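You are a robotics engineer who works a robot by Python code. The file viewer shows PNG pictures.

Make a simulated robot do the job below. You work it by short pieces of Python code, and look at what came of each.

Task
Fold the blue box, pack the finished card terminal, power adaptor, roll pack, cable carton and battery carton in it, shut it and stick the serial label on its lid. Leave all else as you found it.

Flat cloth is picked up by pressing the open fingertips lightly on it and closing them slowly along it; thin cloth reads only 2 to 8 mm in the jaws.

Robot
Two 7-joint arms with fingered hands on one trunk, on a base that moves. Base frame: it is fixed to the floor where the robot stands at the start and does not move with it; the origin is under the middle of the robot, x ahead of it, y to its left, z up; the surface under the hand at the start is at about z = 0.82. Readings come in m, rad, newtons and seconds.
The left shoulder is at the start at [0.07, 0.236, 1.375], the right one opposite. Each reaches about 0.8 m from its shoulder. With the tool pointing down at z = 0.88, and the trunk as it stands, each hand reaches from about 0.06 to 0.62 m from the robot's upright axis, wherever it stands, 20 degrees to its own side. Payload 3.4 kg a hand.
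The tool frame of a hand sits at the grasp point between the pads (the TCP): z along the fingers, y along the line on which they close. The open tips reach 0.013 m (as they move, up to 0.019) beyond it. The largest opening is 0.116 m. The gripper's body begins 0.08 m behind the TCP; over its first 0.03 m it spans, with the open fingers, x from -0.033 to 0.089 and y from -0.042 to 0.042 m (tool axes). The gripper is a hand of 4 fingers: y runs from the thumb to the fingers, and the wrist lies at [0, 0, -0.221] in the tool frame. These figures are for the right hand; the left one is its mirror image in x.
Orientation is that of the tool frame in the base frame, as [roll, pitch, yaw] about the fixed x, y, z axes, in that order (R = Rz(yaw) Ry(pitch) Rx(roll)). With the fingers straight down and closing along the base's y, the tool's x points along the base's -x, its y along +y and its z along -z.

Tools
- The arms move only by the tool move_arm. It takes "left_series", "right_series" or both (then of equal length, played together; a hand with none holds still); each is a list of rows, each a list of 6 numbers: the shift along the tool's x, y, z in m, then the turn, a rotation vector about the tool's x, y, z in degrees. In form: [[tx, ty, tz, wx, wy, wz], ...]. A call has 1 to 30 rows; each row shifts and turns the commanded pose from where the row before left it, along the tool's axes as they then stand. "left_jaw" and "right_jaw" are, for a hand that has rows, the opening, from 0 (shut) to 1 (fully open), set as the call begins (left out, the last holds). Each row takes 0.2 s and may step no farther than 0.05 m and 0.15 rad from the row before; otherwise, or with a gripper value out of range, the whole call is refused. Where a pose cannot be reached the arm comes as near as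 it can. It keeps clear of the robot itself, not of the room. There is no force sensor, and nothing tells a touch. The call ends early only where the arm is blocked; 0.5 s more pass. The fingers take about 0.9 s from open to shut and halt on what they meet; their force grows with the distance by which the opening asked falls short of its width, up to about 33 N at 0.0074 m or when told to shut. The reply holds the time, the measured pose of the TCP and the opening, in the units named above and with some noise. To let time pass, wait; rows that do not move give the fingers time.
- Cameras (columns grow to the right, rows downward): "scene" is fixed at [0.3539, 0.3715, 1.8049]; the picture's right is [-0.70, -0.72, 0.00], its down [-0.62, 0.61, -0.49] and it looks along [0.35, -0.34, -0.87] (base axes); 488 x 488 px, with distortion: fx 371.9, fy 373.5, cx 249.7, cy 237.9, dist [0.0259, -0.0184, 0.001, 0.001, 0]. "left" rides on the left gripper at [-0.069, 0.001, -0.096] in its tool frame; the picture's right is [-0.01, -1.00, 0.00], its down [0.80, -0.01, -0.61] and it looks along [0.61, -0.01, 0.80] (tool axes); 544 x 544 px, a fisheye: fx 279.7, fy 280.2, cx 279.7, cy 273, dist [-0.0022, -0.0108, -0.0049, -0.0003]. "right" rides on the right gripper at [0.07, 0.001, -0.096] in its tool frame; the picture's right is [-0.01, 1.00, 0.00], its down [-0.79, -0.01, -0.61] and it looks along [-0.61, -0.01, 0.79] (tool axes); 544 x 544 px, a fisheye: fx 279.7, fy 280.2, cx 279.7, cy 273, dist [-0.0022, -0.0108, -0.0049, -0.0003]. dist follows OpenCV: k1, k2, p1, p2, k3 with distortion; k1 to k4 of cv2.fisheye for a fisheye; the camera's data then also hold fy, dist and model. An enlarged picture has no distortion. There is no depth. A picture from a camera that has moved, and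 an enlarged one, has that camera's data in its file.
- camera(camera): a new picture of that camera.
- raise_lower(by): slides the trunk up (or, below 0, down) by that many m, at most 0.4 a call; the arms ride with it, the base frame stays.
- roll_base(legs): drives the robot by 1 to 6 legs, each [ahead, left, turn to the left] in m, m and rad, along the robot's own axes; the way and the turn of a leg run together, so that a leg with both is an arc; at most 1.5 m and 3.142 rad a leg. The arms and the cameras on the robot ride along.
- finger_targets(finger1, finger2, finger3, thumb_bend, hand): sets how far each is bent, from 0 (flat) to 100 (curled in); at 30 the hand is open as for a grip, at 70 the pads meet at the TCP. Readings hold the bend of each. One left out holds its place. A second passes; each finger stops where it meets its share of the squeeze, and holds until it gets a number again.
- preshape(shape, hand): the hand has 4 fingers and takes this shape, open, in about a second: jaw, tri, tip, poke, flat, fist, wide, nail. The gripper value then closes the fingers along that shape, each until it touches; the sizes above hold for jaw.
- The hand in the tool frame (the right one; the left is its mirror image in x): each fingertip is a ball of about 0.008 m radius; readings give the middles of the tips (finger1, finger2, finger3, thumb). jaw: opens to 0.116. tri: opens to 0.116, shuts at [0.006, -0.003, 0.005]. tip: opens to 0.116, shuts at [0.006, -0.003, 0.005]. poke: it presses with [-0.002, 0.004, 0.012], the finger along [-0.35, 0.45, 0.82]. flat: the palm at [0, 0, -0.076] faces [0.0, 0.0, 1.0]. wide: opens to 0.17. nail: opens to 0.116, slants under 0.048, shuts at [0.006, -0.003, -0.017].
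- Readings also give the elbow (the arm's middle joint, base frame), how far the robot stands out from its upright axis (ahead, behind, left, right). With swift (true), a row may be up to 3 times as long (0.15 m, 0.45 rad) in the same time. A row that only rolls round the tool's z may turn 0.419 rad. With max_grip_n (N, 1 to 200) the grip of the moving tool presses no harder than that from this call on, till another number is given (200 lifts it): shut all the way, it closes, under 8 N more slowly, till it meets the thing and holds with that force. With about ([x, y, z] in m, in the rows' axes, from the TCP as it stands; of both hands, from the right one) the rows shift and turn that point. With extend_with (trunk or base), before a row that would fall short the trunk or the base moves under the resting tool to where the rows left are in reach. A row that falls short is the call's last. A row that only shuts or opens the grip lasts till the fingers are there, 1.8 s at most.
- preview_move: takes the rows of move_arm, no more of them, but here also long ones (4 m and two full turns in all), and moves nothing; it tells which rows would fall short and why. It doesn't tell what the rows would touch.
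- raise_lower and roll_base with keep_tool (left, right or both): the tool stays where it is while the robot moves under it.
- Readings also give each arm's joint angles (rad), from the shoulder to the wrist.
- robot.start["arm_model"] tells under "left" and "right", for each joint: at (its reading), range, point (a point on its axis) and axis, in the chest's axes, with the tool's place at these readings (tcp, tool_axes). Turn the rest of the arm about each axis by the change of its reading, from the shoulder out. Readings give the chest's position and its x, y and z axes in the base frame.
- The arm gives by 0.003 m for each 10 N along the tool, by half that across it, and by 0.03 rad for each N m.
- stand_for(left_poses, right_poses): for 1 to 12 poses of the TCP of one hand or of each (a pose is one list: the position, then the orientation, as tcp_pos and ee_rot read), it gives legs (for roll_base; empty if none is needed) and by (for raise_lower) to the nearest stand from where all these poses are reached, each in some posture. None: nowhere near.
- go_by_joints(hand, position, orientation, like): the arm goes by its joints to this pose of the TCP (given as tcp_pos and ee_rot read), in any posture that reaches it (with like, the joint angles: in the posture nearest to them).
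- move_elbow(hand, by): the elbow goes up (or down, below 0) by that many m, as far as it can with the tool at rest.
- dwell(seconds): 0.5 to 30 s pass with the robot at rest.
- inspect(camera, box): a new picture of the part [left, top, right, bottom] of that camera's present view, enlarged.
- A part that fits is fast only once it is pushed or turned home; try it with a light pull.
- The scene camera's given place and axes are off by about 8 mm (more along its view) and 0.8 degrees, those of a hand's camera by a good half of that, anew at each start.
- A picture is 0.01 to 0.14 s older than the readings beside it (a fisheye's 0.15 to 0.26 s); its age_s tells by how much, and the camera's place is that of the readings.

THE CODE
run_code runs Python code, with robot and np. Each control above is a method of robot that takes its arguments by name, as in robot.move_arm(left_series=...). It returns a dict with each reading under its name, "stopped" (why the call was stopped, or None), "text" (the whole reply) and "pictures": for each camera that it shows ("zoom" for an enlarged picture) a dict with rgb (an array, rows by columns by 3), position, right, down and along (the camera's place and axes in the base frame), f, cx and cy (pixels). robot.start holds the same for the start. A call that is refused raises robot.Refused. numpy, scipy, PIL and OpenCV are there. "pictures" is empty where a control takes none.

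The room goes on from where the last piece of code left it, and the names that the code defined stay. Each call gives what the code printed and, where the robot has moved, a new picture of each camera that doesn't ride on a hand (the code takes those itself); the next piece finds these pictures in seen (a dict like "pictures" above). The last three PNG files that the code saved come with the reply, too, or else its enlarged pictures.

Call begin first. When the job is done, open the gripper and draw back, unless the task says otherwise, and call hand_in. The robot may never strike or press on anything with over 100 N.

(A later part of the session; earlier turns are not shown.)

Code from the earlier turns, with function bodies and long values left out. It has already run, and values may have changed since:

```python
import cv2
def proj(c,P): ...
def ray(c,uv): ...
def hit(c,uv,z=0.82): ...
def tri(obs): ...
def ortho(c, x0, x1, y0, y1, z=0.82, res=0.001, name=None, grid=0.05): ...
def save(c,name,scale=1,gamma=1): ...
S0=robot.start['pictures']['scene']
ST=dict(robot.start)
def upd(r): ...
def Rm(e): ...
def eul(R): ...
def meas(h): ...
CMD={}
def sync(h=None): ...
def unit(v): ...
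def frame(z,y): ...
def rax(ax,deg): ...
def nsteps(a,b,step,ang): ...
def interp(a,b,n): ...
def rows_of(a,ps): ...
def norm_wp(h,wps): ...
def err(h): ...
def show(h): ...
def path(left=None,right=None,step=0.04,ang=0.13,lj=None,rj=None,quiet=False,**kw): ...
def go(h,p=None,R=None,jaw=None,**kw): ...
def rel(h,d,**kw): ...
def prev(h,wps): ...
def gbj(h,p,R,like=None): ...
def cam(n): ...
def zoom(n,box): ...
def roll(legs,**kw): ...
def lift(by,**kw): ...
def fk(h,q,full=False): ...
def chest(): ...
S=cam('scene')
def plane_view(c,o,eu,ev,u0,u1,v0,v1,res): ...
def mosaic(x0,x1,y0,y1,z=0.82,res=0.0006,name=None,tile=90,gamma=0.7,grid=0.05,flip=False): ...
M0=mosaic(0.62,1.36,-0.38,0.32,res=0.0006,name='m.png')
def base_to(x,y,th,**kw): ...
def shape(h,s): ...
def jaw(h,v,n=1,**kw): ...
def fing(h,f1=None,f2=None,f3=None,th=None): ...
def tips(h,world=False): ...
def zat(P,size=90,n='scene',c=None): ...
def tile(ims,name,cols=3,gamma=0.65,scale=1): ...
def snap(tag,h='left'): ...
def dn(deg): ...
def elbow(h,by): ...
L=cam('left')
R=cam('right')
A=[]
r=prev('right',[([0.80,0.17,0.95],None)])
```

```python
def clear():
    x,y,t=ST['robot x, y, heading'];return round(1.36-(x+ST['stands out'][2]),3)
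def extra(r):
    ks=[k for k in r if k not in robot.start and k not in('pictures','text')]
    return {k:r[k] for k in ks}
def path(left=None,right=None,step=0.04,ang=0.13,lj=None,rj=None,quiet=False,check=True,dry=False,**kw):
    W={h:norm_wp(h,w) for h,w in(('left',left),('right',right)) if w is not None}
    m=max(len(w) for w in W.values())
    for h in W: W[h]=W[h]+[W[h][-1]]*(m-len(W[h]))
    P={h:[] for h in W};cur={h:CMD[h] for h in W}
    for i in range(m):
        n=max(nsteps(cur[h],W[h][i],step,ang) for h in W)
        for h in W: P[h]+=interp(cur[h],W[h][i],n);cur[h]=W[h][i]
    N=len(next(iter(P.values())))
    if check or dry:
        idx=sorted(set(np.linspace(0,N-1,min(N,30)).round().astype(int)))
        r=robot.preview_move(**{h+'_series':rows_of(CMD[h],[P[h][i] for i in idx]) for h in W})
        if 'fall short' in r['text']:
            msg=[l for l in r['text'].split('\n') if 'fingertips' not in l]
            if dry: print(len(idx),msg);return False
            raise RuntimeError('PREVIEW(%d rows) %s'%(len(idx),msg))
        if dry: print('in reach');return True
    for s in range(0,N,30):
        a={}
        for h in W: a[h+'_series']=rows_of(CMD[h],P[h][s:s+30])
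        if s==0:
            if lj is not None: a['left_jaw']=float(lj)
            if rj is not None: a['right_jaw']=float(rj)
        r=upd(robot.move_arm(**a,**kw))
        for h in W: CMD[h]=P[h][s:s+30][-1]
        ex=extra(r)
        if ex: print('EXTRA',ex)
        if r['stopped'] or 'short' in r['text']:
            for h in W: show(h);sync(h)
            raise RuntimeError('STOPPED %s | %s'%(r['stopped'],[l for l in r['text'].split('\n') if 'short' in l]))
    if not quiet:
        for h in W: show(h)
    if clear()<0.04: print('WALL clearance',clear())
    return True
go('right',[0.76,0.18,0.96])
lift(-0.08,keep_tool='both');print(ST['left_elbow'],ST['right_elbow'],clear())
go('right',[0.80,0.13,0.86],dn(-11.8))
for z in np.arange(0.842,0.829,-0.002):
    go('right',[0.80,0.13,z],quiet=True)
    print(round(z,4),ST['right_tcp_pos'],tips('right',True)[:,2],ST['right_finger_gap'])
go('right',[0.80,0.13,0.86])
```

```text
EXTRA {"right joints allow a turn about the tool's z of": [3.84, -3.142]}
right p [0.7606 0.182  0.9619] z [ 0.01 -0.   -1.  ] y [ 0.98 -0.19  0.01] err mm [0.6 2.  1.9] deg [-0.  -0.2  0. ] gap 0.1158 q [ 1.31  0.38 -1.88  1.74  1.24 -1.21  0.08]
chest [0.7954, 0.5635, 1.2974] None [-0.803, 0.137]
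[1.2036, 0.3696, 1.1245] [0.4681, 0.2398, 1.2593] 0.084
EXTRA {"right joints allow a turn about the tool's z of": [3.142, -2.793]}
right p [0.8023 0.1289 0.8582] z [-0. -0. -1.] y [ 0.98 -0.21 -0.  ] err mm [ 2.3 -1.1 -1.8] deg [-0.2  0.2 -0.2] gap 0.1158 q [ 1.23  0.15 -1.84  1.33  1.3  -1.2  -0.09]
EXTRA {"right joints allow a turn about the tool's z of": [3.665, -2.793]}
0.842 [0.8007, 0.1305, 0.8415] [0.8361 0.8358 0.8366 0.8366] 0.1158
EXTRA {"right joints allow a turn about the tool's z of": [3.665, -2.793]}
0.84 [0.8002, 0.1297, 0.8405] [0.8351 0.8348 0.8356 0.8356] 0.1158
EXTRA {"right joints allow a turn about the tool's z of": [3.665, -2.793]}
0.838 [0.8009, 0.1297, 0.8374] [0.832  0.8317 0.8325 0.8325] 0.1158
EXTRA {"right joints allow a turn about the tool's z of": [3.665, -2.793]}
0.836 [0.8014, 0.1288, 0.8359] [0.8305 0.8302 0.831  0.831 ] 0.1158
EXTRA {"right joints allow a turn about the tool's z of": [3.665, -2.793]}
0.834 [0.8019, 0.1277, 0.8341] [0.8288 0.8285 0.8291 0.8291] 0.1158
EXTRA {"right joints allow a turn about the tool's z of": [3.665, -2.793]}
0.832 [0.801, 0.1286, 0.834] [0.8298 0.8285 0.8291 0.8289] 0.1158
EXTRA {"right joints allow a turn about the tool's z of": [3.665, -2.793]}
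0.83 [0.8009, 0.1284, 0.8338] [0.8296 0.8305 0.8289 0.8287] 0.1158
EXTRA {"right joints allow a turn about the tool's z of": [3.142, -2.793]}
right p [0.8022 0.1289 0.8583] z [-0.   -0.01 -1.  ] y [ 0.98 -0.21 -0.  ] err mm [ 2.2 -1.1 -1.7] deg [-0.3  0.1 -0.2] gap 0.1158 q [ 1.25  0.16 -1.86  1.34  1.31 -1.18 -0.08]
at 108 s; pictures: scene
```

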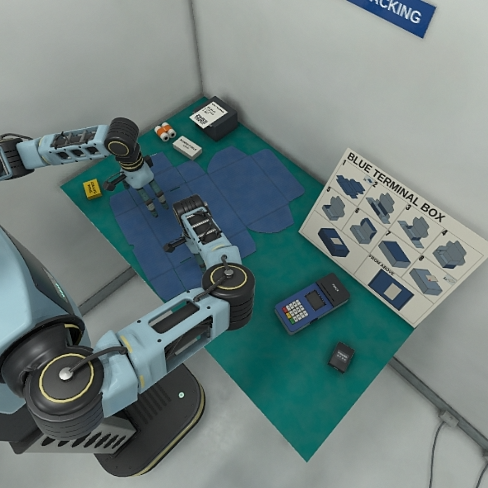

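```python
def extra(r):
    return {k:r[k] for k in r if k not in robot.start and k not in('pictures','text') and 'joints allow' not in k}
ZT=0.821
BOX=dict(c=np.array([0.950,0.099]),a=-11.8)
def B(u,v,w=0.,box=None):
    b=box or BOX;a=np.radians(b['a'])
    return np.array([b['c'][0]+u*np.cos(a)-v*np.sin(a),b['c'][1]+u*np.sin(a)+v*np.cos(a),ZT+w])
def BR(box=None): return rax([0,0,1],(box or BOX)['a'])
def toB(P,box=None): return (np.asarray(P)-B(0,0,0,box))@BR(box)
def two(b,w): return (B(0.09,0.04,w,b),dn(180+b['a'])),(B(-0.13,0.04,w,b),dn(b['a']))
l,r=two(BOX,0.04);path(left=[l],right=[r]);print(clear())
l,r=two(BOX,0.0095);path(left=[l],right=[r],step=0.01)
W=[two(dict(c=np.array(c),a=a),0.0095) for c,a in(([0.92,0.125],-10),([0.88,0.17],0))]
path(left=[w[0] for w in W],right=[w[1] for w in W],step=0.008,ang=0.03)
BOX=dict(c=np.array([0.88,0.17]),a=0)
l,r=two(BOX,0.13);path(left=[l],right=[r],step=0.02);print(clear())
L=cam('left');R=cam('right')
a=ortho(L,0.70,1.25,-0.1,0.36,z=ZT,res=0.0008);b=ortho(R,0.52,1.07,-0.1,0.36,z=ZT,res=0.0008);tile([b,a],'a.png',2,0.8)
```

```text
left p [1.047  0.1208 0.8627] z [ 0.  0. -1.] y [-0.98  0.2  -0.  ] err mm [0.7 1.  1.7] deg [ 0.  -0.2 -0. ] gap 0.1158 q [ 0.48  0.77 -0.79  1.68  0.86 -1.53 -1.15]
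right p [0.833  0.1634 0.8609] z [-0.   -0.01 -1.  ] y [ 0.98 -0.21 -0.  ] err mm [ 2.1 -1.3 -0.1] deg [-0.3  0.2 -0.2] gap 0.1158 q [ 1.23  0.1  -1.86  1.4   1.27 -1.21  0.05]
0.078
left p [1.0467 0.1201 0.8354] z [ 0. -0. -1.] y [-0.98  0.2  -0.  ] err mm [0.4 0.3 4.9] deg [-0.1 -0.2 -0. ] gap 0.1158 q [ 0.46  0.73 -0.82  1.6   0.83 -1.46 -1.17]
right p [0.8324 0.1637 0.834 ] z [-0.   -0.01 -1.  ] y [ 0.98 -0.21 -0.  ] err mm [ 1.5 -1.   3.5] deg [-0.3  0.1 -0.2] gap 0.1159 q [ 1.18  0.07 -1.88  1.31  1.24 -1.17  0.01]
left p [0.9714 0.2095 0.8346] z [ 0.   -0.01 -1.  ] y [-1.  0. -0.] err mm [ 1.4 -0.5  4.1] deg [-0.3 -0.  -0. ] gap 0.1157 q [ 0.28  0.71 -0.87  1.93  0.65 -1.54 -0.69]
right p [0.7545 0.2076 0.8347] z [ 0.   -0.01 -1.  ] y [ 1. -0.  0.] err mm [ 4.5 -2.4  4.2] deg [-0.5 -0.1 -0.2] gap 0.116 q [ 1.24  0.36 -1.99  1.72  1.13 -1.12 -0.04]
left p [0.9699 0.2097 0.9511] z [ 0.  0. -1.] y [-1. -0. -0.] err mm [-0.1 -0.3  0.1] deg [ 0.1 -0.1  0. ] gap 0.1159 q [ 0.39  0.76 -0.74  2.2   0.85 -1.84 -0.59]
right p [0.7508 0.2103 0.9512] z [-0. -0. -1.] y [ 1.  0. -0.] err mm [0.8 0.3 0.2] deg [-0.2  0.1  0.1] gap 0.1155 q [ 1.46  0.46 -1.86  1.99  1.33 -1.3   0.  ]
0.083
at 117 s; pictures: scene, a.png
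```

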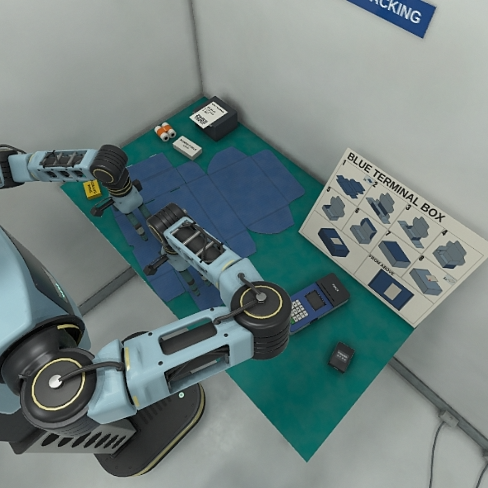

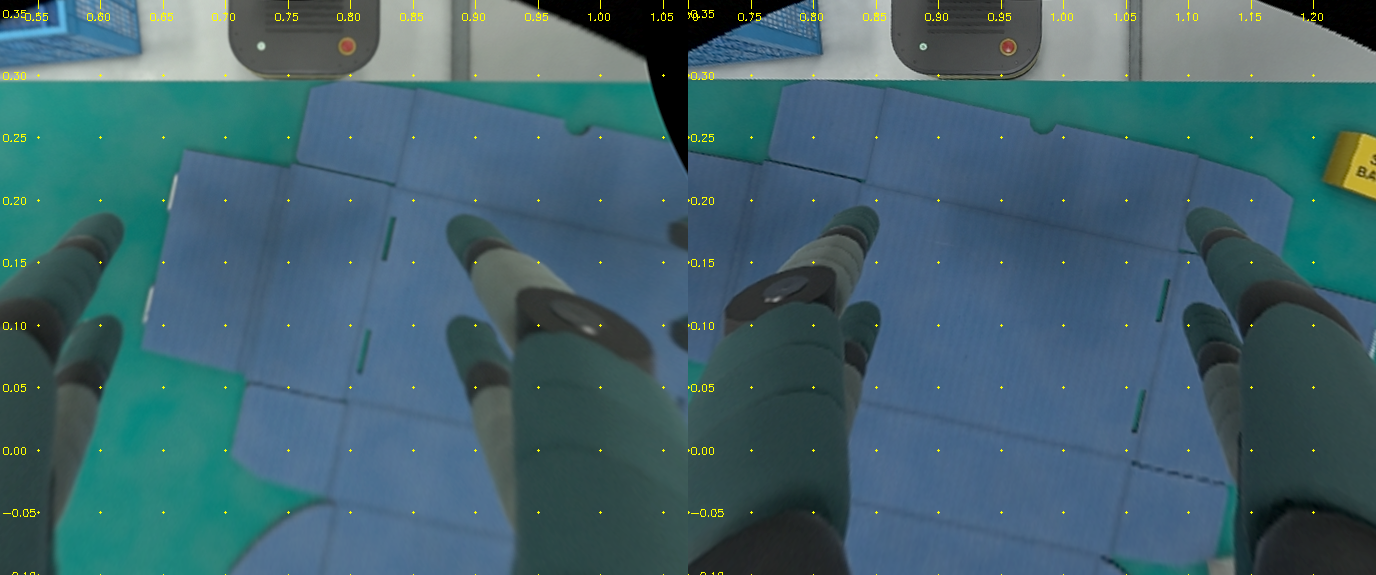

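```python
BOX=dict(c=np.array([0.950,0.099]),a=-11.8)
P=np.array([0.60,0.0,1.15]);vd=unit(P-S0['position'])
z=unit(np.array([0,-1,0.])-vd*(vd@np.array([0,-1,0.])));x=vd;Rv=np.stack([x,np.cross(z,x),z],1);print(Rv)
path(right=[([0.68,0.15,1.05],None),(P,Rv)])
ims=[]
def side(tag,h='right'):
    p,R=meas(h);c=zat(p-0.03*R[:,2],110)
    a,m=plane_view(c,p-0.019*R[:,0],R[:,1],-R[:,2],-0.1,0.1,-0.035,0.095,0.0003)
    a=np.ascontiguousarray(a)
    for yy in np.arange(-0.08,0.081,0.02):
        for zz in np.arange(-0.08,0.03,0.02): cv2.circle(a,(int((yy+0.1)/0.0003),int((0.095+zz)/0.0003)),1,(255,255,0),-1)
    for t in tips(h): cv2.circle(a,(int((t[1]+0.1)/0.0003),int((0.095+t[2])/0.0003)),2,(255,0,0),-1)
    ims.append(a);print(tag,ST[h+'_finger_gap'],ST[h+'_fingertips'])
shape('right','jaw');side('jaw')
jaw('right',0);side('jaw0')
shape('right','nail');jaw('right',0.7);side('nail.7')
jaw('right',0.41);side('nail.41')
jaw('right',0.1);side('nail.1')
shape('right','flat');side('flat')
tile(ims,'a.png',2)
```

```text
[[ 0.3107  0.9361 -0.165 ]
 [-0.469   0.     -0.8832]
 [-0.8268  0.3518  0.439 ]]
right p [ 0.6004 -0.0004  1.1491] z [-0.17 -0.88  0.44] y [ 0.94 -0.    0.35] err mm [ 0.4 -0.4 -0.9] deg [-0.1  0.  -0.1] gap 0.1155 q [ 1.31  0.7  -2.07  1.85 -0.86 -1.76  0.93]
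jaw 0.1155 [[0.0196, 0.0654, 0.005], [-0.0194, 0.0659, 0.005], [-0.0172, -0.067, 0.0055], [0.0196, -0.0661, 0.0057]]
jaw0 0.0 [[0.0188, 0.0075, 0.0055], [-0.0194, 0.0052, 0.0046], [-0.0192, -0.0081, 0.0046], [0.0193, -0.0053, 0.0061]]
nail.7 0.0805 [[0.0187, 0.0491, 0.006], [-0.0191, 0.0474, 0.005], [-0.0186, -0.0485, 0.0045], [0.0192, -0.0482, 0.0041]]
nail.41 0.0476 [[0.0193, 0.0279, -0.0138], [-0.0194, 0.0275, -0.0144], [-0.0191, -0.0282, -0.0136], [0.0187, -0.0288, -0.0139]]
nail.1 0.011 [[0.0187, 0.0132, -0.0186], [-0.0185, 0.0119, -0.018], [-0.0186, -0.0117, -0.018], [0.0189, -0.0134, -0.0179]]
flat 0.0 [[0.0184, 0.0317, 0.0151], [-0.0195, 0.0118, 0.0137], [-0.0195, -0.0127, 0.0129], [0.0189, 0.0205, 0.0025]]
at 134 s; pictures: scene, a.png
```

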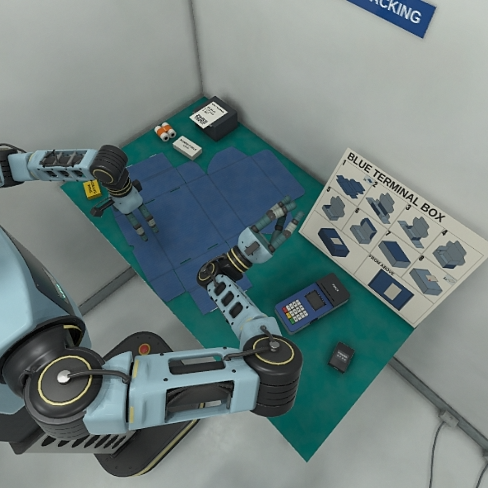

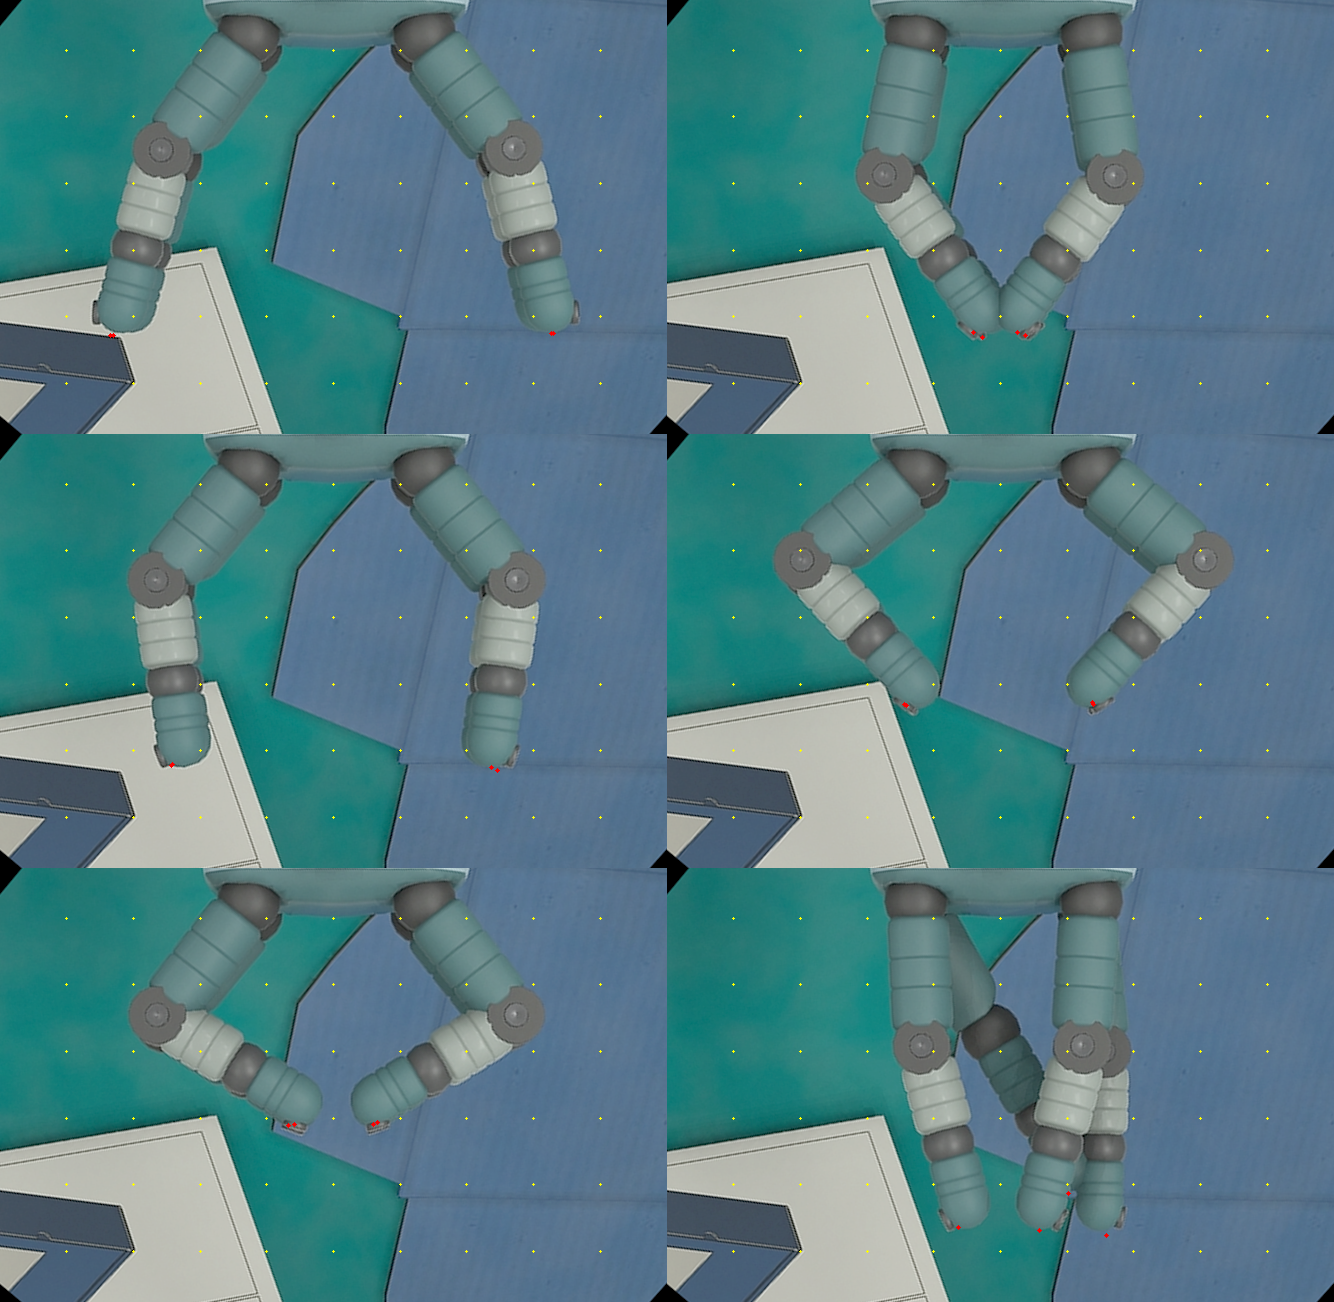

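```python
shape('right','nail');jaw('right',0.41)
path(right=[([0.70,0.12,1.05],dn(0))])
def Rcam(h,z,camdir):
    # tool frame with fingers along z and the hand camera on the side camdir
    z=unit(z);c=np.array(camdir,float);c=unit(c-z*(c@z));x=c if h=='right' else -c
    return np.stack([x,np.cross(z,x),z],1)
roll([[-0.10,0,0]])
Rl=Rcam('left',[0,-1,0],[0,0,-1])
path(left=[([0.97,0.28,0.97],Rcam('left',[0,-1,-1],[0,1,0])),([0.97,0.255,0.96],Rl),([0.97,0.255,0.897],Rl)]);print(clear())
L=cam('left');print(L['position']);save(L,'l.png',1.6,0.7)
tile([zat(B(u,v,0),90,'left',L) for u,v in((0,0.164),(-0.19,0.16),(0.19,0.15),(0.29,0.05))],'a.png',2)
```

```text
right p [0.7026 0.1153 1.0485] z [-0.01 -0.   -1.  ] y [ 1.   -0.   -0.01] err mm [ 2.6 -4.7 -1.5] deg [-0.1  0.3 -0.2] gap 0.0472 q [ 1.59  0.59 -1.67  1.8   1.56 -1.48 -0.36]
base [0.7934, 0.6651, -1.572] stopped None out [0.492, 0.263, 0.488, 0.427]
left p [0.9708 0.2506 0.8962] z [-0. -1. -0.] y [-1.  0.  0.] err mm [ 0.8 -4.4 -0.8] deg [ 0.1  0.2 -0.2] gap 0.1159 q [-0.03  0.72 -1.16  1.71 -1.54 -1.18  0.58]
0.097
[0.9704 0.3465 0.8267]
at 146 s; pictures: scene, l.png, a.png
```

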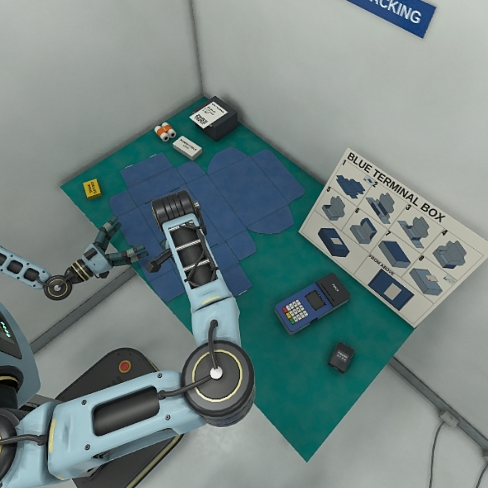

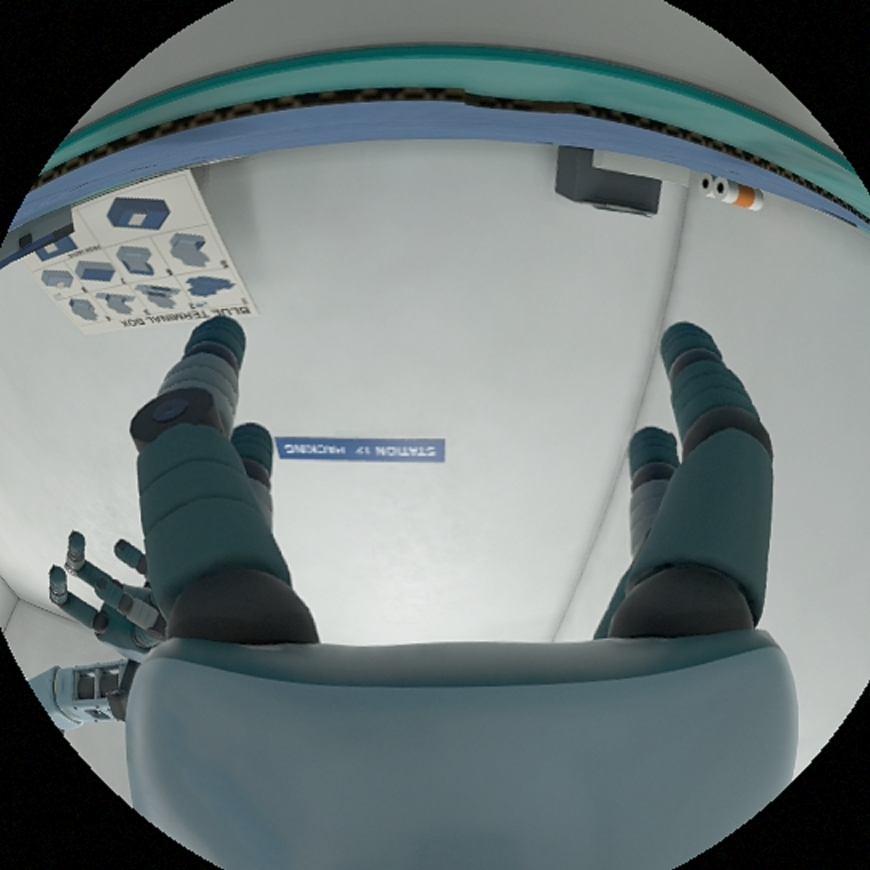

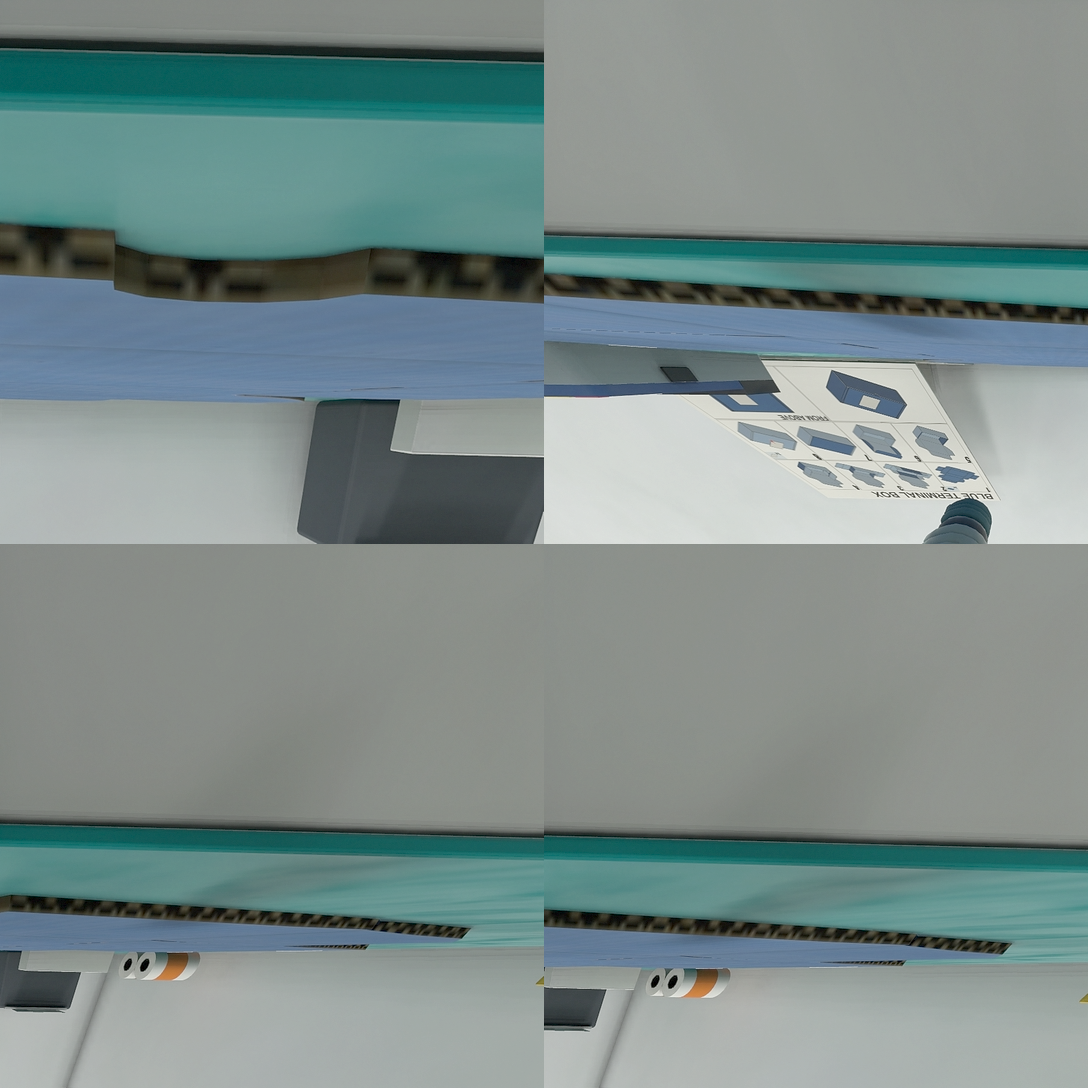

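```python
path(left=[([0.97,0.255,0.96],Rl),([0.99,0.26,0.97],Rcam('left',[0,-1,-1],[0,1,0])),([1.02,0.22,0.96],dn(170))])
roll([[0.11,0,0]])
print(clear(),ST['left_elbow'])
path(left=[(B(0.08,0.0,0.04),dn(180+BOX['a']))])
go('left',B(0.08,0.0,0.010),step=0.01)
def attool(Pw,R,pt): return np.array(Pw)-R@np.array(pt)
Rn=BR()@rax([1,0,0],-10)@dn(90);print(Rn)
tp=tips('right')[:2].mean(0);print(tp)
path(right=[([0.80,0.2,1.0],dn(40)),(attool(B(-0.04,0.178,0.04),Rn,tp),Rn)])
R=cam('right');save(R,'r.png',1.5,0.7)
ortho(R,0.80,1.05,0.18,0.33,z=ZT,res=0.0003,name='a.png',grid=0.01*2)
print(B(-0.04,0.164),tips('right',True))
```

```text
left p [1.0224 0.2168 0.9586] z [-0.  0. -1.] y [-0.98  0.18  0.  ] err mm [ 2.4 -3.2 -1.4] deg [ 0.3  0.2 -0.1] gap 0.1159 q [ 0.64  0.81 -0.8   1.86  1.01 -1.74 -0.98]
base [0.7966, 0.5525, -1.573] stopped None out [0.499, 0.263, 0.497, 0.427]
0.066 [1.2147, 0.3472, 1.1466]
left p [1.028  0.0859 0.8638] z [-0.  0. -1.] y [-0.98  0.2   0.  ] err mm [-0.3  3.3  2.8] deg [0.2 0.  0.2] gap 0.1159 q [ 0.6   0.7  -0.89  1.57  0.89 -1.51 -1.13]
left p [1.0297 0.0848 0.8358] z [-0. -0. -1.] y [-0.98  0.2   0.  ] err mm [1.4 2.2 4.8] deg [-0.1  0.1  0.2] gap 0.1159 q [ 0.58  0.67 -0.91  1.48  0.86 -1.44 -1.16]
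[[-0.9789  0.2014 -0.0355]
 [ 0.2045  0.964  -0.17  ]
 [-0.     -0.1736 -0.9848]]
[ 0.0002  0.028  -0.014 ]
right p [0.9449 0.254  0.8524] z [-0.03 -0.17 -0.98] y [ 0.2   0.96 -0.17] err mm [3.5 2.  0.4] deg [ 0.  -0.1  0.2] gap 0.0472 q [ 1.16 -0.32 -2.    1.32  1.08 -1.28 -1.1 ]
[0.9444 0.2677 0.821 ] [[0.9322 0.2878 0.8616]
 [0.9691 0.279  0.8612]
 [0.958  0.2261 0.8705]
 [0.9205 0.2333 0.871 ]]
at 157 s; pictures: scene, r.png, a.png
```

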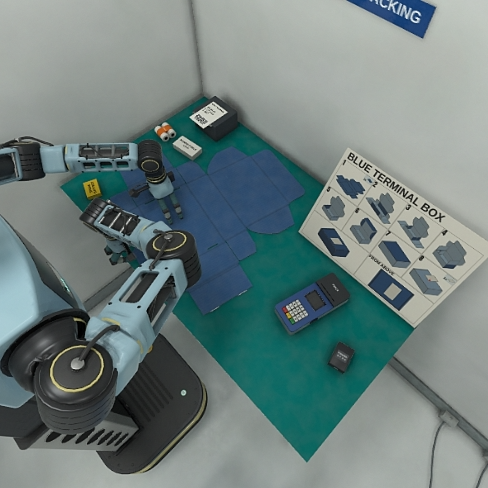

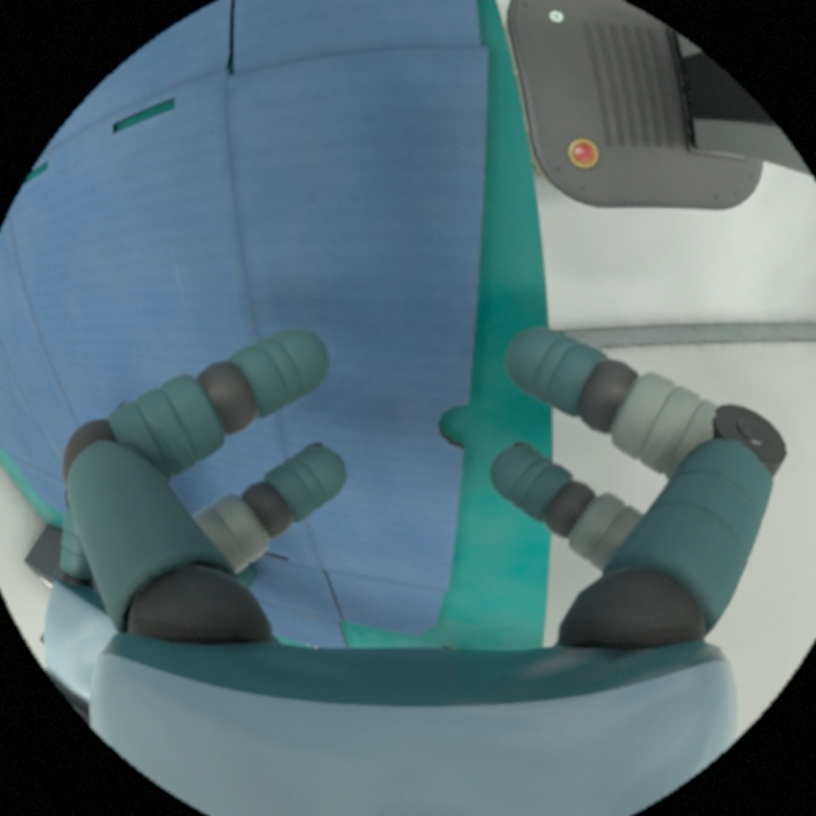

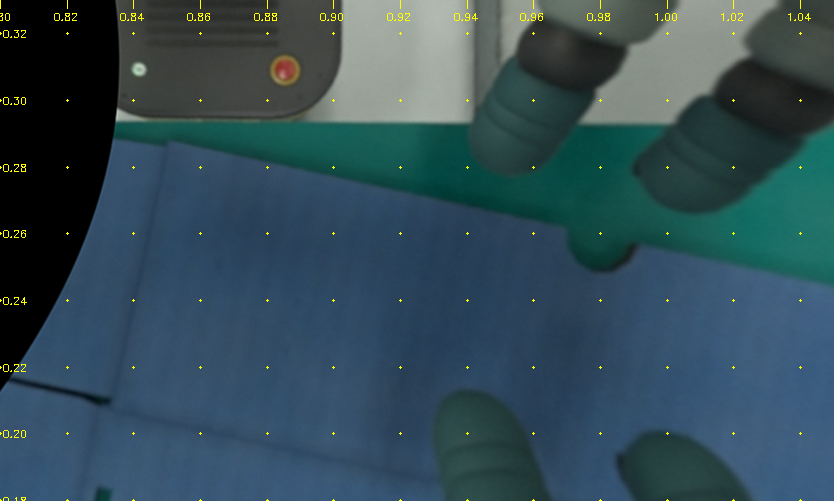

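```python
ims=[]
for v,w in((0.175,0.012),(0.175,0.008),(0.175,0.005),(0.170,0.005),(0.166,0.005),(0.162,0.005),(0.158,0.005)):
    go('right',attool(B(-0.044,v,w),Rn,tp),step=0.005,quiet=True)
    print(v,w,toB(tips('right',True)[:2]).ravel(),(err('right')[0]*1000).round(1))
    if v in(0.175,0.166,0.158) and w==0.005: ims.append(zat(B(-0.044,0.164,0.0),170,'right'))
tile(ims,'a.png',3,scale=0.8)
```

```text
0.175 0.012 [-0.0621  0.1782  0.0118 -0.0242  0.1771  0.0114] [ 1.5  2.4 -0.4]
0.175 0.008 [-0.0612  0.1763  0.0092 -0.0233  0.1752  0.0088] [2.  0.4 1. ]
0.175 0.005 [-0.0609  0.1774  0.008  -0.0235  0.1779  0.0086] [2.4 2.1 2.1]
0.17 0.005 [-0.0619  0.1743  0.0092 -0.0242  0.1753  0.0088] [1.7 3.3 4. ]
0.166 0.005 [-0.0621  0.1714  0.007  -0.0239  0.1717  0.0074] [1.7 4.1 3.4]
0.162 0.005 [-0.0624  0.1673  0.0078 -0.0242  0.1676  0.0083] [1.4 4.1 4.3]
0.158 0.005 [-0.0609  0.1649  0.008  -0.0227  0.1652  0.0084] [3.1 5.3 4.4]
at 163 s; pictures: scene, a.png
```

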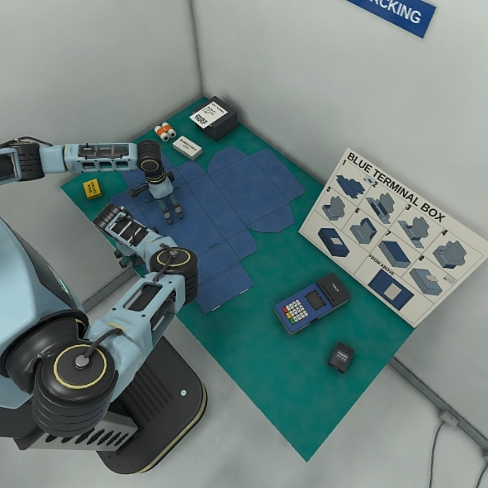

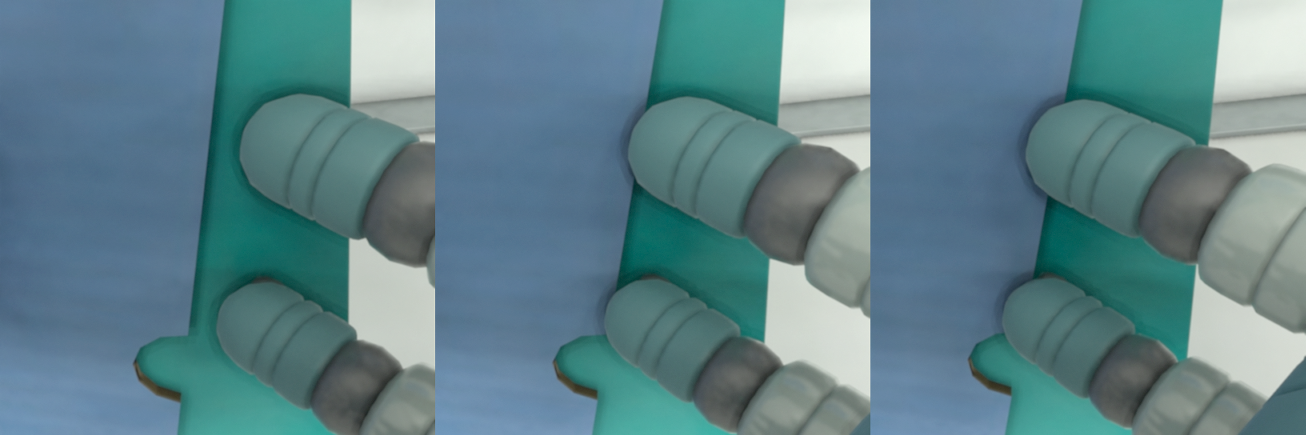

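```python
ims=[]
for v,w in((0.155,0.005),(0.152,0.006),(0.152,0.012),(0.152,0.018),(0.151,0.026)):
    go('right',attool(B(-0.044,v,w),Rn,tp),step=0.003,quiet=True)
    print(v,w,toB(tips('right',True)[:2]).ravel(),(err('right')[0]*1000).round(1))
    if w in(0.006,0.018,0.026): ims.append(zat(B(-0.044,0.15,0.01),260,'right'))
tile(ims,'a.png',3,scale=0.8)
```

```text
0.155 0.005 [-0.0618  0.1607  0.0072 -0.0236  0.1597  0.0065] [2.6 4.6 2. ]
0.152 0.006 [-0.0616  0.1588  0.0074 -0.0235  0.1588  0.0085] [2.4 5.1 2.6]
0.152 0.012 [-0.0628  0.1545  0.0108 -0.0238  0.1556  0.0098] [ 1.1  1.9 -0.9]
0.152 0.018 [-0.0621  0.1523  0.018  -0.0249  0.1522  0.0176] [-0.1 -0.2  0.1]
0.151 0.026 [-0.0623  0.1536  0.0248 -0.0251  0.1534  0.0244] [ 0.1  2.1 -1.1]
at 168 s; pictures: scene, a.png
```

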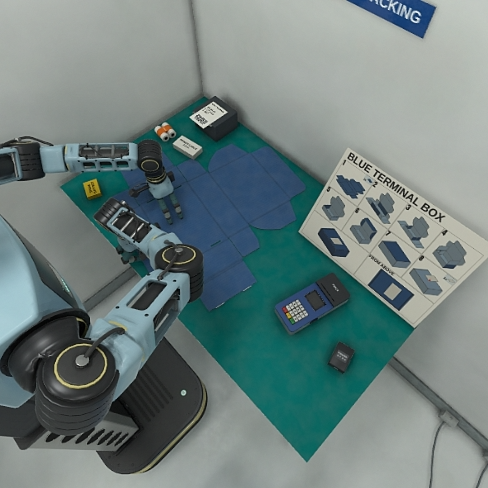

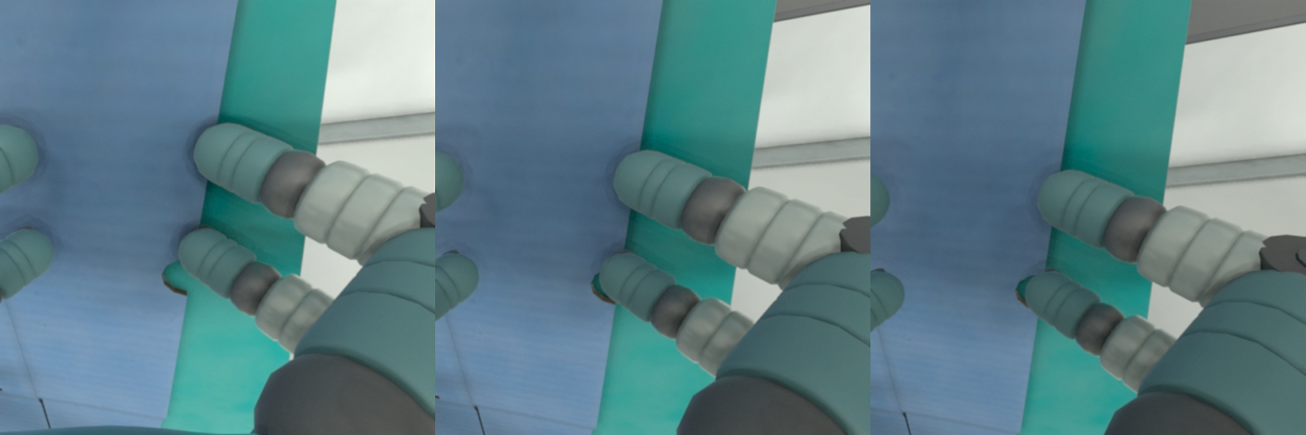

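```python
path(left=[(CMD['left'][0]+[0,0,0.05],None),([1.05,0.28,1.0],dn(180))],right=[(CMD['right'][0]+[0,0,0.06],None),([0.72,0.28,1.0],dn(0))]);print(clear())
from scipy.optimize import minimize
from scipy import ndimage as ndi
def classes(im):
    im=im.astype(float)+1;r,g,b=im[...,0],im[...,1],im[...,2]
    blue=(b>1.15*g)&(b>1.35*r)&(b>35);green=(g>1.02*b)&(g>1.5*r)&(g>35)
    return blue,green
b0,g0=classes(M0);lab,n=ndi.label(b0);b0=lab==np.argmax(np.bincount(lab.ravel())[1:])+1
# template corners in the box frame (scene camera, first map)
B0=dict(c=np.array([0.9479,0.0976]),a=-11.8)
def px(u,v): return toB([0.62+0.0006*u,0.32-0.0006*v,ZT],B0)[:2]*1000
for n_,p in dict(baseFL=(364,186),baseFR=(790,275),baseBR=(729,556),baseBL=(303,466),fwL=(391,58),fwR=(810,145),earFL1=(255,57),earFL2=(236,147),earFLtop=(300,47),sideL1=(229,156),sideL2=(219,160),sideLend=(90,138),sideLend2=(35,397),sideR1=(919,302),sideR2=(929,311),sideRend=(1054,343),tabR=(1051,378),slotL=(363,225),slotL2=(351,282),slotR=(770,312),slotR2=(727,515),bwL=(279,595),lidL=(290,598),lidR=(684,683),lidL2=(233,869),lidR2=(626,951),tuckL=(240,872),tuckE=(400,1029),wingL1=(150,690),wingL2=(129,792),wingR1=(773,824),wingR2=(752,925),earBL=(152,537),earBL2=(190,567),notch=(600,118)).items(): print(n_,px(*p).round(1),end='; ')
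TEMPL=ndi.gaussian_filter(b0.astype(float),2)
def fitflat(c,guess,vmin=-1,vmax=1,umax=1):
    x0,x1,y0,y1,res=0.5,1.33,-0.33,0.293,0.0015
    im=ortho(c,x0,x1,y0,y1,z=ZT,res=res,grid=0);bl,gr=classes(im)
    jj,ii=np.nonzero(bl|gr);P=np.stack([x0+ii*res,y1-jj*res],1);lab=bl[jj,ii].astype(float)
    def f(p,T):
        a=np.radians(p[2]/5);q=(P-p[:2]/1000)@np.array([[np.cos(a),-np.sin(a)],[np.sin(a),np.cos(a)]])
        a=np.radians(B0['a']);w=q@np.array([[np.cos(a),np.sin(a)],[-np.sin(a),np.cos(a)]])+B0['c']
        t=ndi.map_coordinates(T,[(0.32-w[:,1])/0.0006,(w[:,0]-0.62)/0.0006],order=1)
        return np.abs(t-lab).mean()
    p=np.r_[np.array(guess['c'])*1000,guess['a']*5]
    for s in(10,2):
        p=minimize(f,p,args=(TEMPL,),method='Nelder-Mead',options=dict(initial_simplex=p+np.vstack([np.zeros(3),np.eye(3)*s]),xatol=0.2,fatol=1e-5)).x
    return dict(c=p[:2]/1000,a=p[2]/5)
S=cam('scene');print();print(fitflat(S,BOX),fitflat(cam('left'),BOX),fitflat(cam('right'),BOX))
```

```text
Traceback (most recent call last):
  File "code26", line 2, in <module>
    path(left=[(CMD['left'][0]+[0,0,0.05],None),([1.05,0.28,1.0],dn(180))],right=[(CMD['right'][0]+[0,0,0.06],None),([0.72,0.28,1.0],dn(0))]);print(clear())
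    ~~~~^^^^^^^^^^^^^^^^^^^^^^^^^^^^^^^^^^^^^^^^^^^^^^^^^^^^^^^^^^^^^^^^^^^^^^^^^^^^^^^^^^^^^^^^^^^^^^^^^^^^^^^^^^^^^^^^^^^^^^^^^^^^^^^^^^^^^
  File "code19", line 22, in path
    raise RuntimeError('PREVIEW(%d rows) %s'%(len(idx),msg))
RuntimeError: PREVIEW(13 rows) ['left hand would fall short: row 13 (row 13: joint 4 at its end (1 is at the shoulder); short by 0.018 m and 0.017 rad; the last pose is in reach with the trunk moved by 0.05 m; with extend_with the robot looks for a place from which the rows are in reach)']
at 168 s; pictures: scene
```

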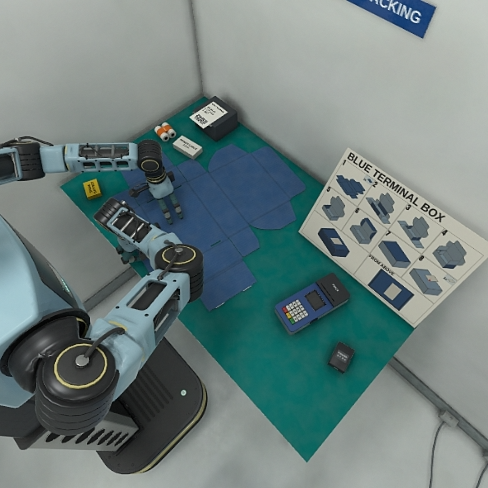

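```python
path(left=[(CMD['left'][0]+[0,0,0.05],None),([1.03,0.17,0.94],dn(180))],right=[(CMD['right'][0]+[0,0,0.06],None),([0.70,0.2,0.97],dn(0))]);print(clear())
from scipy.optimize import minimize
from scipy import ndimage as ndi
def classes(im):
    im=im.astype(float)+1;r,g,b=im[...,0],im[...,1],im[...,2]
    blue=(b>1.2*g)&(b>1.45*r)&(b>35);green=(g>1.02*b)&(g>1.8*r)&(g>35)
    return blue,green
b0,g0=classes(M0);lab,n=ndi.label(b0);b0=lab==np.argmax(np.bincount(lab.ravel())[1:])+1
B0=dict(c=np.array([0.9479,0.0976]),a=-11.8)
def px(u,v): return toB([0.62+0.0006*u,0.32-0.0006*v,ZT],B0)[:2]*1000
for n_,p in dict(baseFL=(364,186),baseFR=(790,275),baseBR=(729,556),baseBL=(303,466),fwL=(391,58),fwR=(810,145),earFL1=(255,57),earFL2=(236,147),earFLtop=(300,47),sideL1=(229,156),sideL2=(219,160),sideLend=(90,138),sideLend2=(35,397),sideR1=(919,302),sideR2=(929,311),sideRend=(1054,343),tabR=(1051,378),slotL=(363,225),slotL2=(351,282),slotR=(770,312),slotR2=(727,515),bwL=(279,595),lidL=(290,598),lidR=(684,683),lidL2=(233,869),lidR2=(626,951),tuckL=(240,872),tuckE=(400,1029),wingL1=(150,690),wingL2=(129,792),wingR1=(773,824),wingR2=(752,925),earBL=(152,537),earBL2=(190,567),notch=(600,118)).items(): print(n_,px(*p).round(1),end='; ')
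TEMPL=ndi.gaussian_filter(b0.astype(float),2)
def fitflat(c,guess):
    x0,x1,y0,y1,res=0.5,1.33,-0.33,0.293,0.0015
    im=ortho(c,x0,x1,y0,y1,z=ZT,res=res,grid=0);bl,gr=classes(im)
    jj,ii=np.nonzero(bl|gr);P=np.stack([x0+ii*res,y1-jj*res],1);lab=bl[jj,ii].astype(float)
    def f(p,T):
        a=np.radians(p[2]/5);q=(P-p[:2]/1000)@np.array([[np.cos(a),-np.sin(a)],[np.sin(a),np.cos(a)]])
        a=np.radians(B0['a']);w=q@np.array([[np.cos(a),np.sin(a)],[-np.sin(a),np.cos(a)]])+B0['c']
        t=ndi.map_coordinates(T,[(0.32-w[:,1])/0.0006,(w[:,0]-0.62)/0.0006],order=1)
        return np.abs(t-lab).mean()
    p=np.r_[np.array(guess['c'])*1000,guess['a']*5]
    for s in(10,2):
        p=minimize(f,p,args=(TEMPL,),method='Nelder-Mead',options=dict(initial_simplex=p+np.vstack([np.zeros(3),np.eye(3)*s]),xatol=0.2,fatol=1e-5)).x
    return dict(c=p[:2]/1000,a=float(p[2]/5))
S=cam('scene');print();print(b0.sum()*0.36e-6,fitflat(S,BOX),fitflat(cam('left'),BOX),fitflat(cam('right'),BOX))
```

```text
left p [1.0302 0.1708 0.9417] z [ 0.   -0.01 -1.  ] y [-1.  0. -0.] err mm [0.2 0.8 1.7] deg [-0.3 -0.1 -0.1] gap 0.1156 q [ 0.44  0.96 -0.75  2.1   0.99 -1.66 -0.72]
right p [0.7015 0.2035 0.9722] z [ 0. -0. -1.] y [1. 0. 0.] err mm [1.5 3.5 2.2] deg [-0.1 -0.1  0.1] gap 0.047 q [ 1.12  0.7  -1.47  2.13  1.17 -1.59 -0.16]
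WALL clearance 0.037
0.037
baseFL [-129.8   86.1]; baseFR [131.3  86.1]; baseBR [129.9 -86.5]; baseBL [-131.3  -85.9]; fwL [-129.7  164.6]; fwR [127.1 164.9]; earFL1 [-209.7  148.5]; earFL2 [-209.8   93.3]; earFLtop [-184.5  159.9]; sideL1 [-212.8   87.1]; sideL2 [-218.2   83.5]; sideLend [-296.7   80.6]; sideLend2 [-297.2  -78.2]; sideR1 [210.4  86. ]; sideR2 [217.3  82. ]; sideRend [294.7  78.5]; tabR [297.2  57.6]; slotL [-125.6   63. ]; slotL2 [-125.7   28.1]; slotR [124.1  61.9]; slotR2 [123.7 -62.6]; bwL [-129.6 -164.6]; lidL [-122.8 -165. ]; lidR [ 119.1 -166.6]; lidL2 [-123.  -331.1]; lidR2 [ 117.9 -331.1]; tuckL [-118.5 -332.1]; tuckE [  -5.3 -404.6]; wingL1 [-193.7 -236.2]; wingL2 [-193.5 -298.7]; wingR1 [ 188.7 -238.5]; wingR2 [ 188.7 -300.4]; earBL [-211.3 -146.1]; earBL2 [-185.3 -159.1]; notch [  0.4 155. ]; 
0.2368206 {'c': array([0.9471, 0.0891]), 'a': -10.34835548303116} {'c': array([0.9506, 0.0919]), 'a': -10.569794610794105} {'c': array([0.9388, 0.0847]), 'a': -11.210294548564613}
at 171 s; pictures: scene
```

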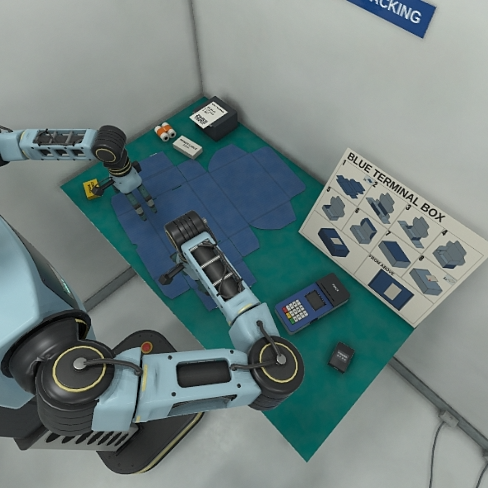

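```python
BOX=dict(c=np.array([0.949,0.090]),a=-10.4)
def resync(h=None):
    upd(robot.dwell(seconds=0.5));sync(h)
roll([[0.03,-0.04,0]]);print(clear())
Rn=BR()@rax([1,0,0],6)@dn(90)
tp=tips('right')[2:].mean(0);print(tp)
path(right=[(attool(B(-0.25,-0.097,0.06),Rn,tp),Rn)]);resync('right')
go('right',attool(B(-0.25,-0.097,0.007),Rn,tp),step=0.015)
go('right',attool(B(-0.25,-0.02,0.007),Rn,tp),step=0.006)
go('right',attool(B(-0.25,-0.03,0.02),Rn,tp),step=0.01)
path(right=[(CMD['right'][0]+[0,0,0.06],None),([0.62,0.2,0.97],dn(0))])
S=cam('scene');BOX=fitflat(S,dict(c=BOX['c']+[0,0.02],a=-18));print(BOX,fitflat(cam('left'),BOX),fitflat(cam('right'),BOX))
ortho(S,0.55,1.35,-0.35,0.4,z=ZT,name='a.png')
```

```text
base [0.7551, 0.5196, -1.567] stopped None out [0.434, 0.263, 0.524, 0.453]
0.081
[ 0.0006 -0.0277 -0.0138]
right p [0.6918 0.0692 0.8708] z [ 0.01  0.1  -0.99] y [0.18 0.98 0.11] err mm [0.4 1.1 0.6] deg [0.1 0.2 0.2] gap 0.047 q [ 1.12  0.36 -1.6   1.35  1.29 -1.35 -1.93]
right p [0.6934 0.0682 0.8179] z [ 0.02  0.1  -0.99] y [0.18 0.98 0.1 ] err mm [2.  0.1 0.7] deg [0. 0. 0.] gap 0.0461 q [ 1.05  0.28 -1.64  1.18  1.26 -1.24 -2.  ]
right p [0.7066 0.1397 0.8193] z [ 0.02  0.09 -1.  ] y [0.18 0.98 0.09] err mm [ 1.3 -4.2  2.1] deg [-0.4 -0.2 -0.3] gap 0.0467 q [ 1.01  0.39 -1.69  1.52  1.14 -1.25 -1.73]
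right p [0.7046 0.134  0.8293] z [ 0.02  0.1  -0.99] y [0.18 0.98 0.1 ] err mm [ 1.1 -0.  -0.9] deg [ 0.1  0.  -0. ] gap 0.0466 q [ 1.04  0.39 -1.7   1.52  1.18 -1.26 -1.75]
right p [0.6208 0.1969 0.971 ] z [ 0.  0. -1.] y [1. 0. 0.] err mm [ 0.8 -3.1  1. ] deg [ 0.1 -0.1  0. ] gap 0.0466 q [ 1.07  0.87 -1.46  2.28  1.15 -1.57 -0.18]
{'c': array([0.9623, 0.1135]), 'a': -19.682071702611005} {'c': array([0.9649, 0.1137]), 'a': -19.85006541527921} {'c': array([0.9552, 0.1055]), 'a': -20.953169381957196}
at 184 s; pictures: scene, a.png
```

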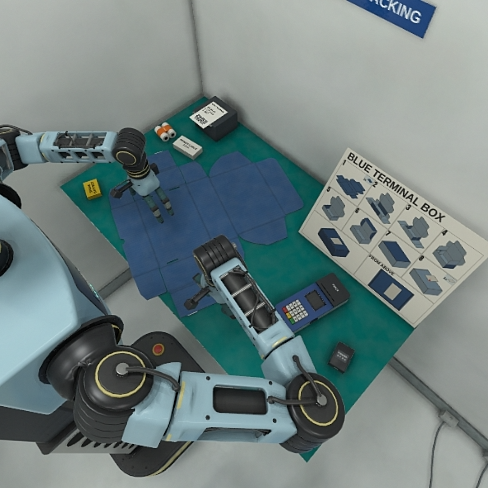

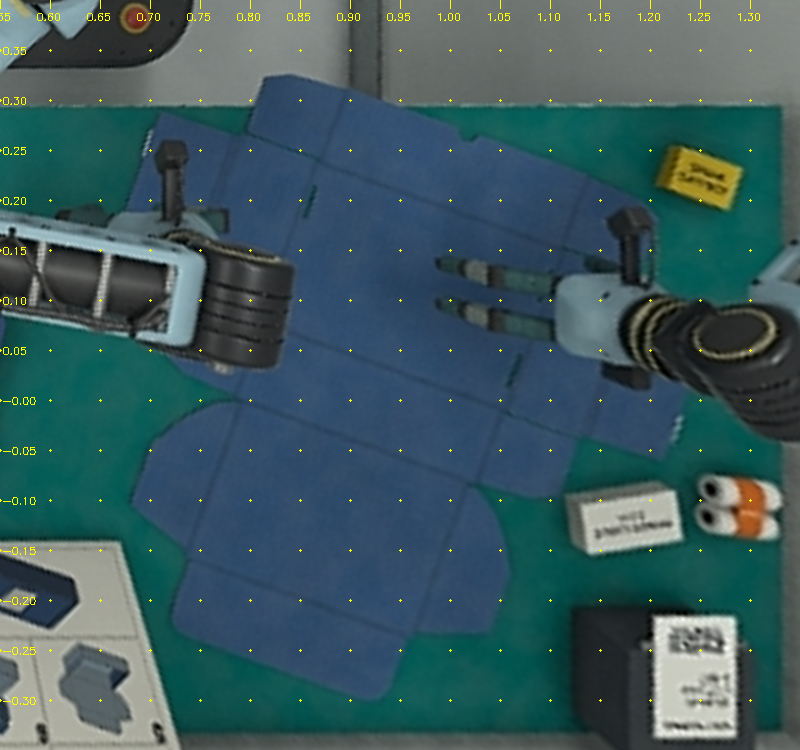

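```python
BOX=dict(c=np.array([0.9635,0.1135]),a=-19.75)
shape('right','jaw');jaw('right',0.45)
base_to(0.80,0.74,-np.pi/2);print(clear())
lift(-0.04)
Rg=Rcam('right',[0,-np.cos(np.radians(15)),-np.sin(np.radians(15))],[-1,0,0]);print(Rg)
wp=[([0.72,0.37,0.92],Rcam('right',[0,-0.6,-0.8],[-1,0.6,0])),([0.80,0.365,0.86],Rg),([0.845,0.36,0.835],Rg)]
path(right=wp);resync('right')
R=cam('right');save(R,'r.png',1.3,0.7)
ortho(R,0.75,0.95,0.22,0.36,z=ZT,res=0.0003,name='a.png',grid=0.02)
```

```text
base [0.8023, 0.7414, -1.583] stopped None out [0.436, 0.263, 0.524, 0.491]
0.034
chest [0.8009, 0.7422, 1.2594] None [-0.763, 0.177]
[[-1.      0.      0.    ]
 [ 0.      0.2588 -0.9659]
 [ 0.     -0.9659 -0.2588]]
right p [0.8446 0.362  0.8346] z [ 0.   -0.97 -0.26] y [ 0.    0.26 -0.97] err mm [-0.4  2.  -0.4] deg [-0.1 -0.1  0. ] gap 0.052 q [ 0.76 -0.02 -2.15  1.45 -0.46 -1.77 -1.01]
WALL clearance 0.032
at 195 s; pictures: scene, r.png, a.png
```

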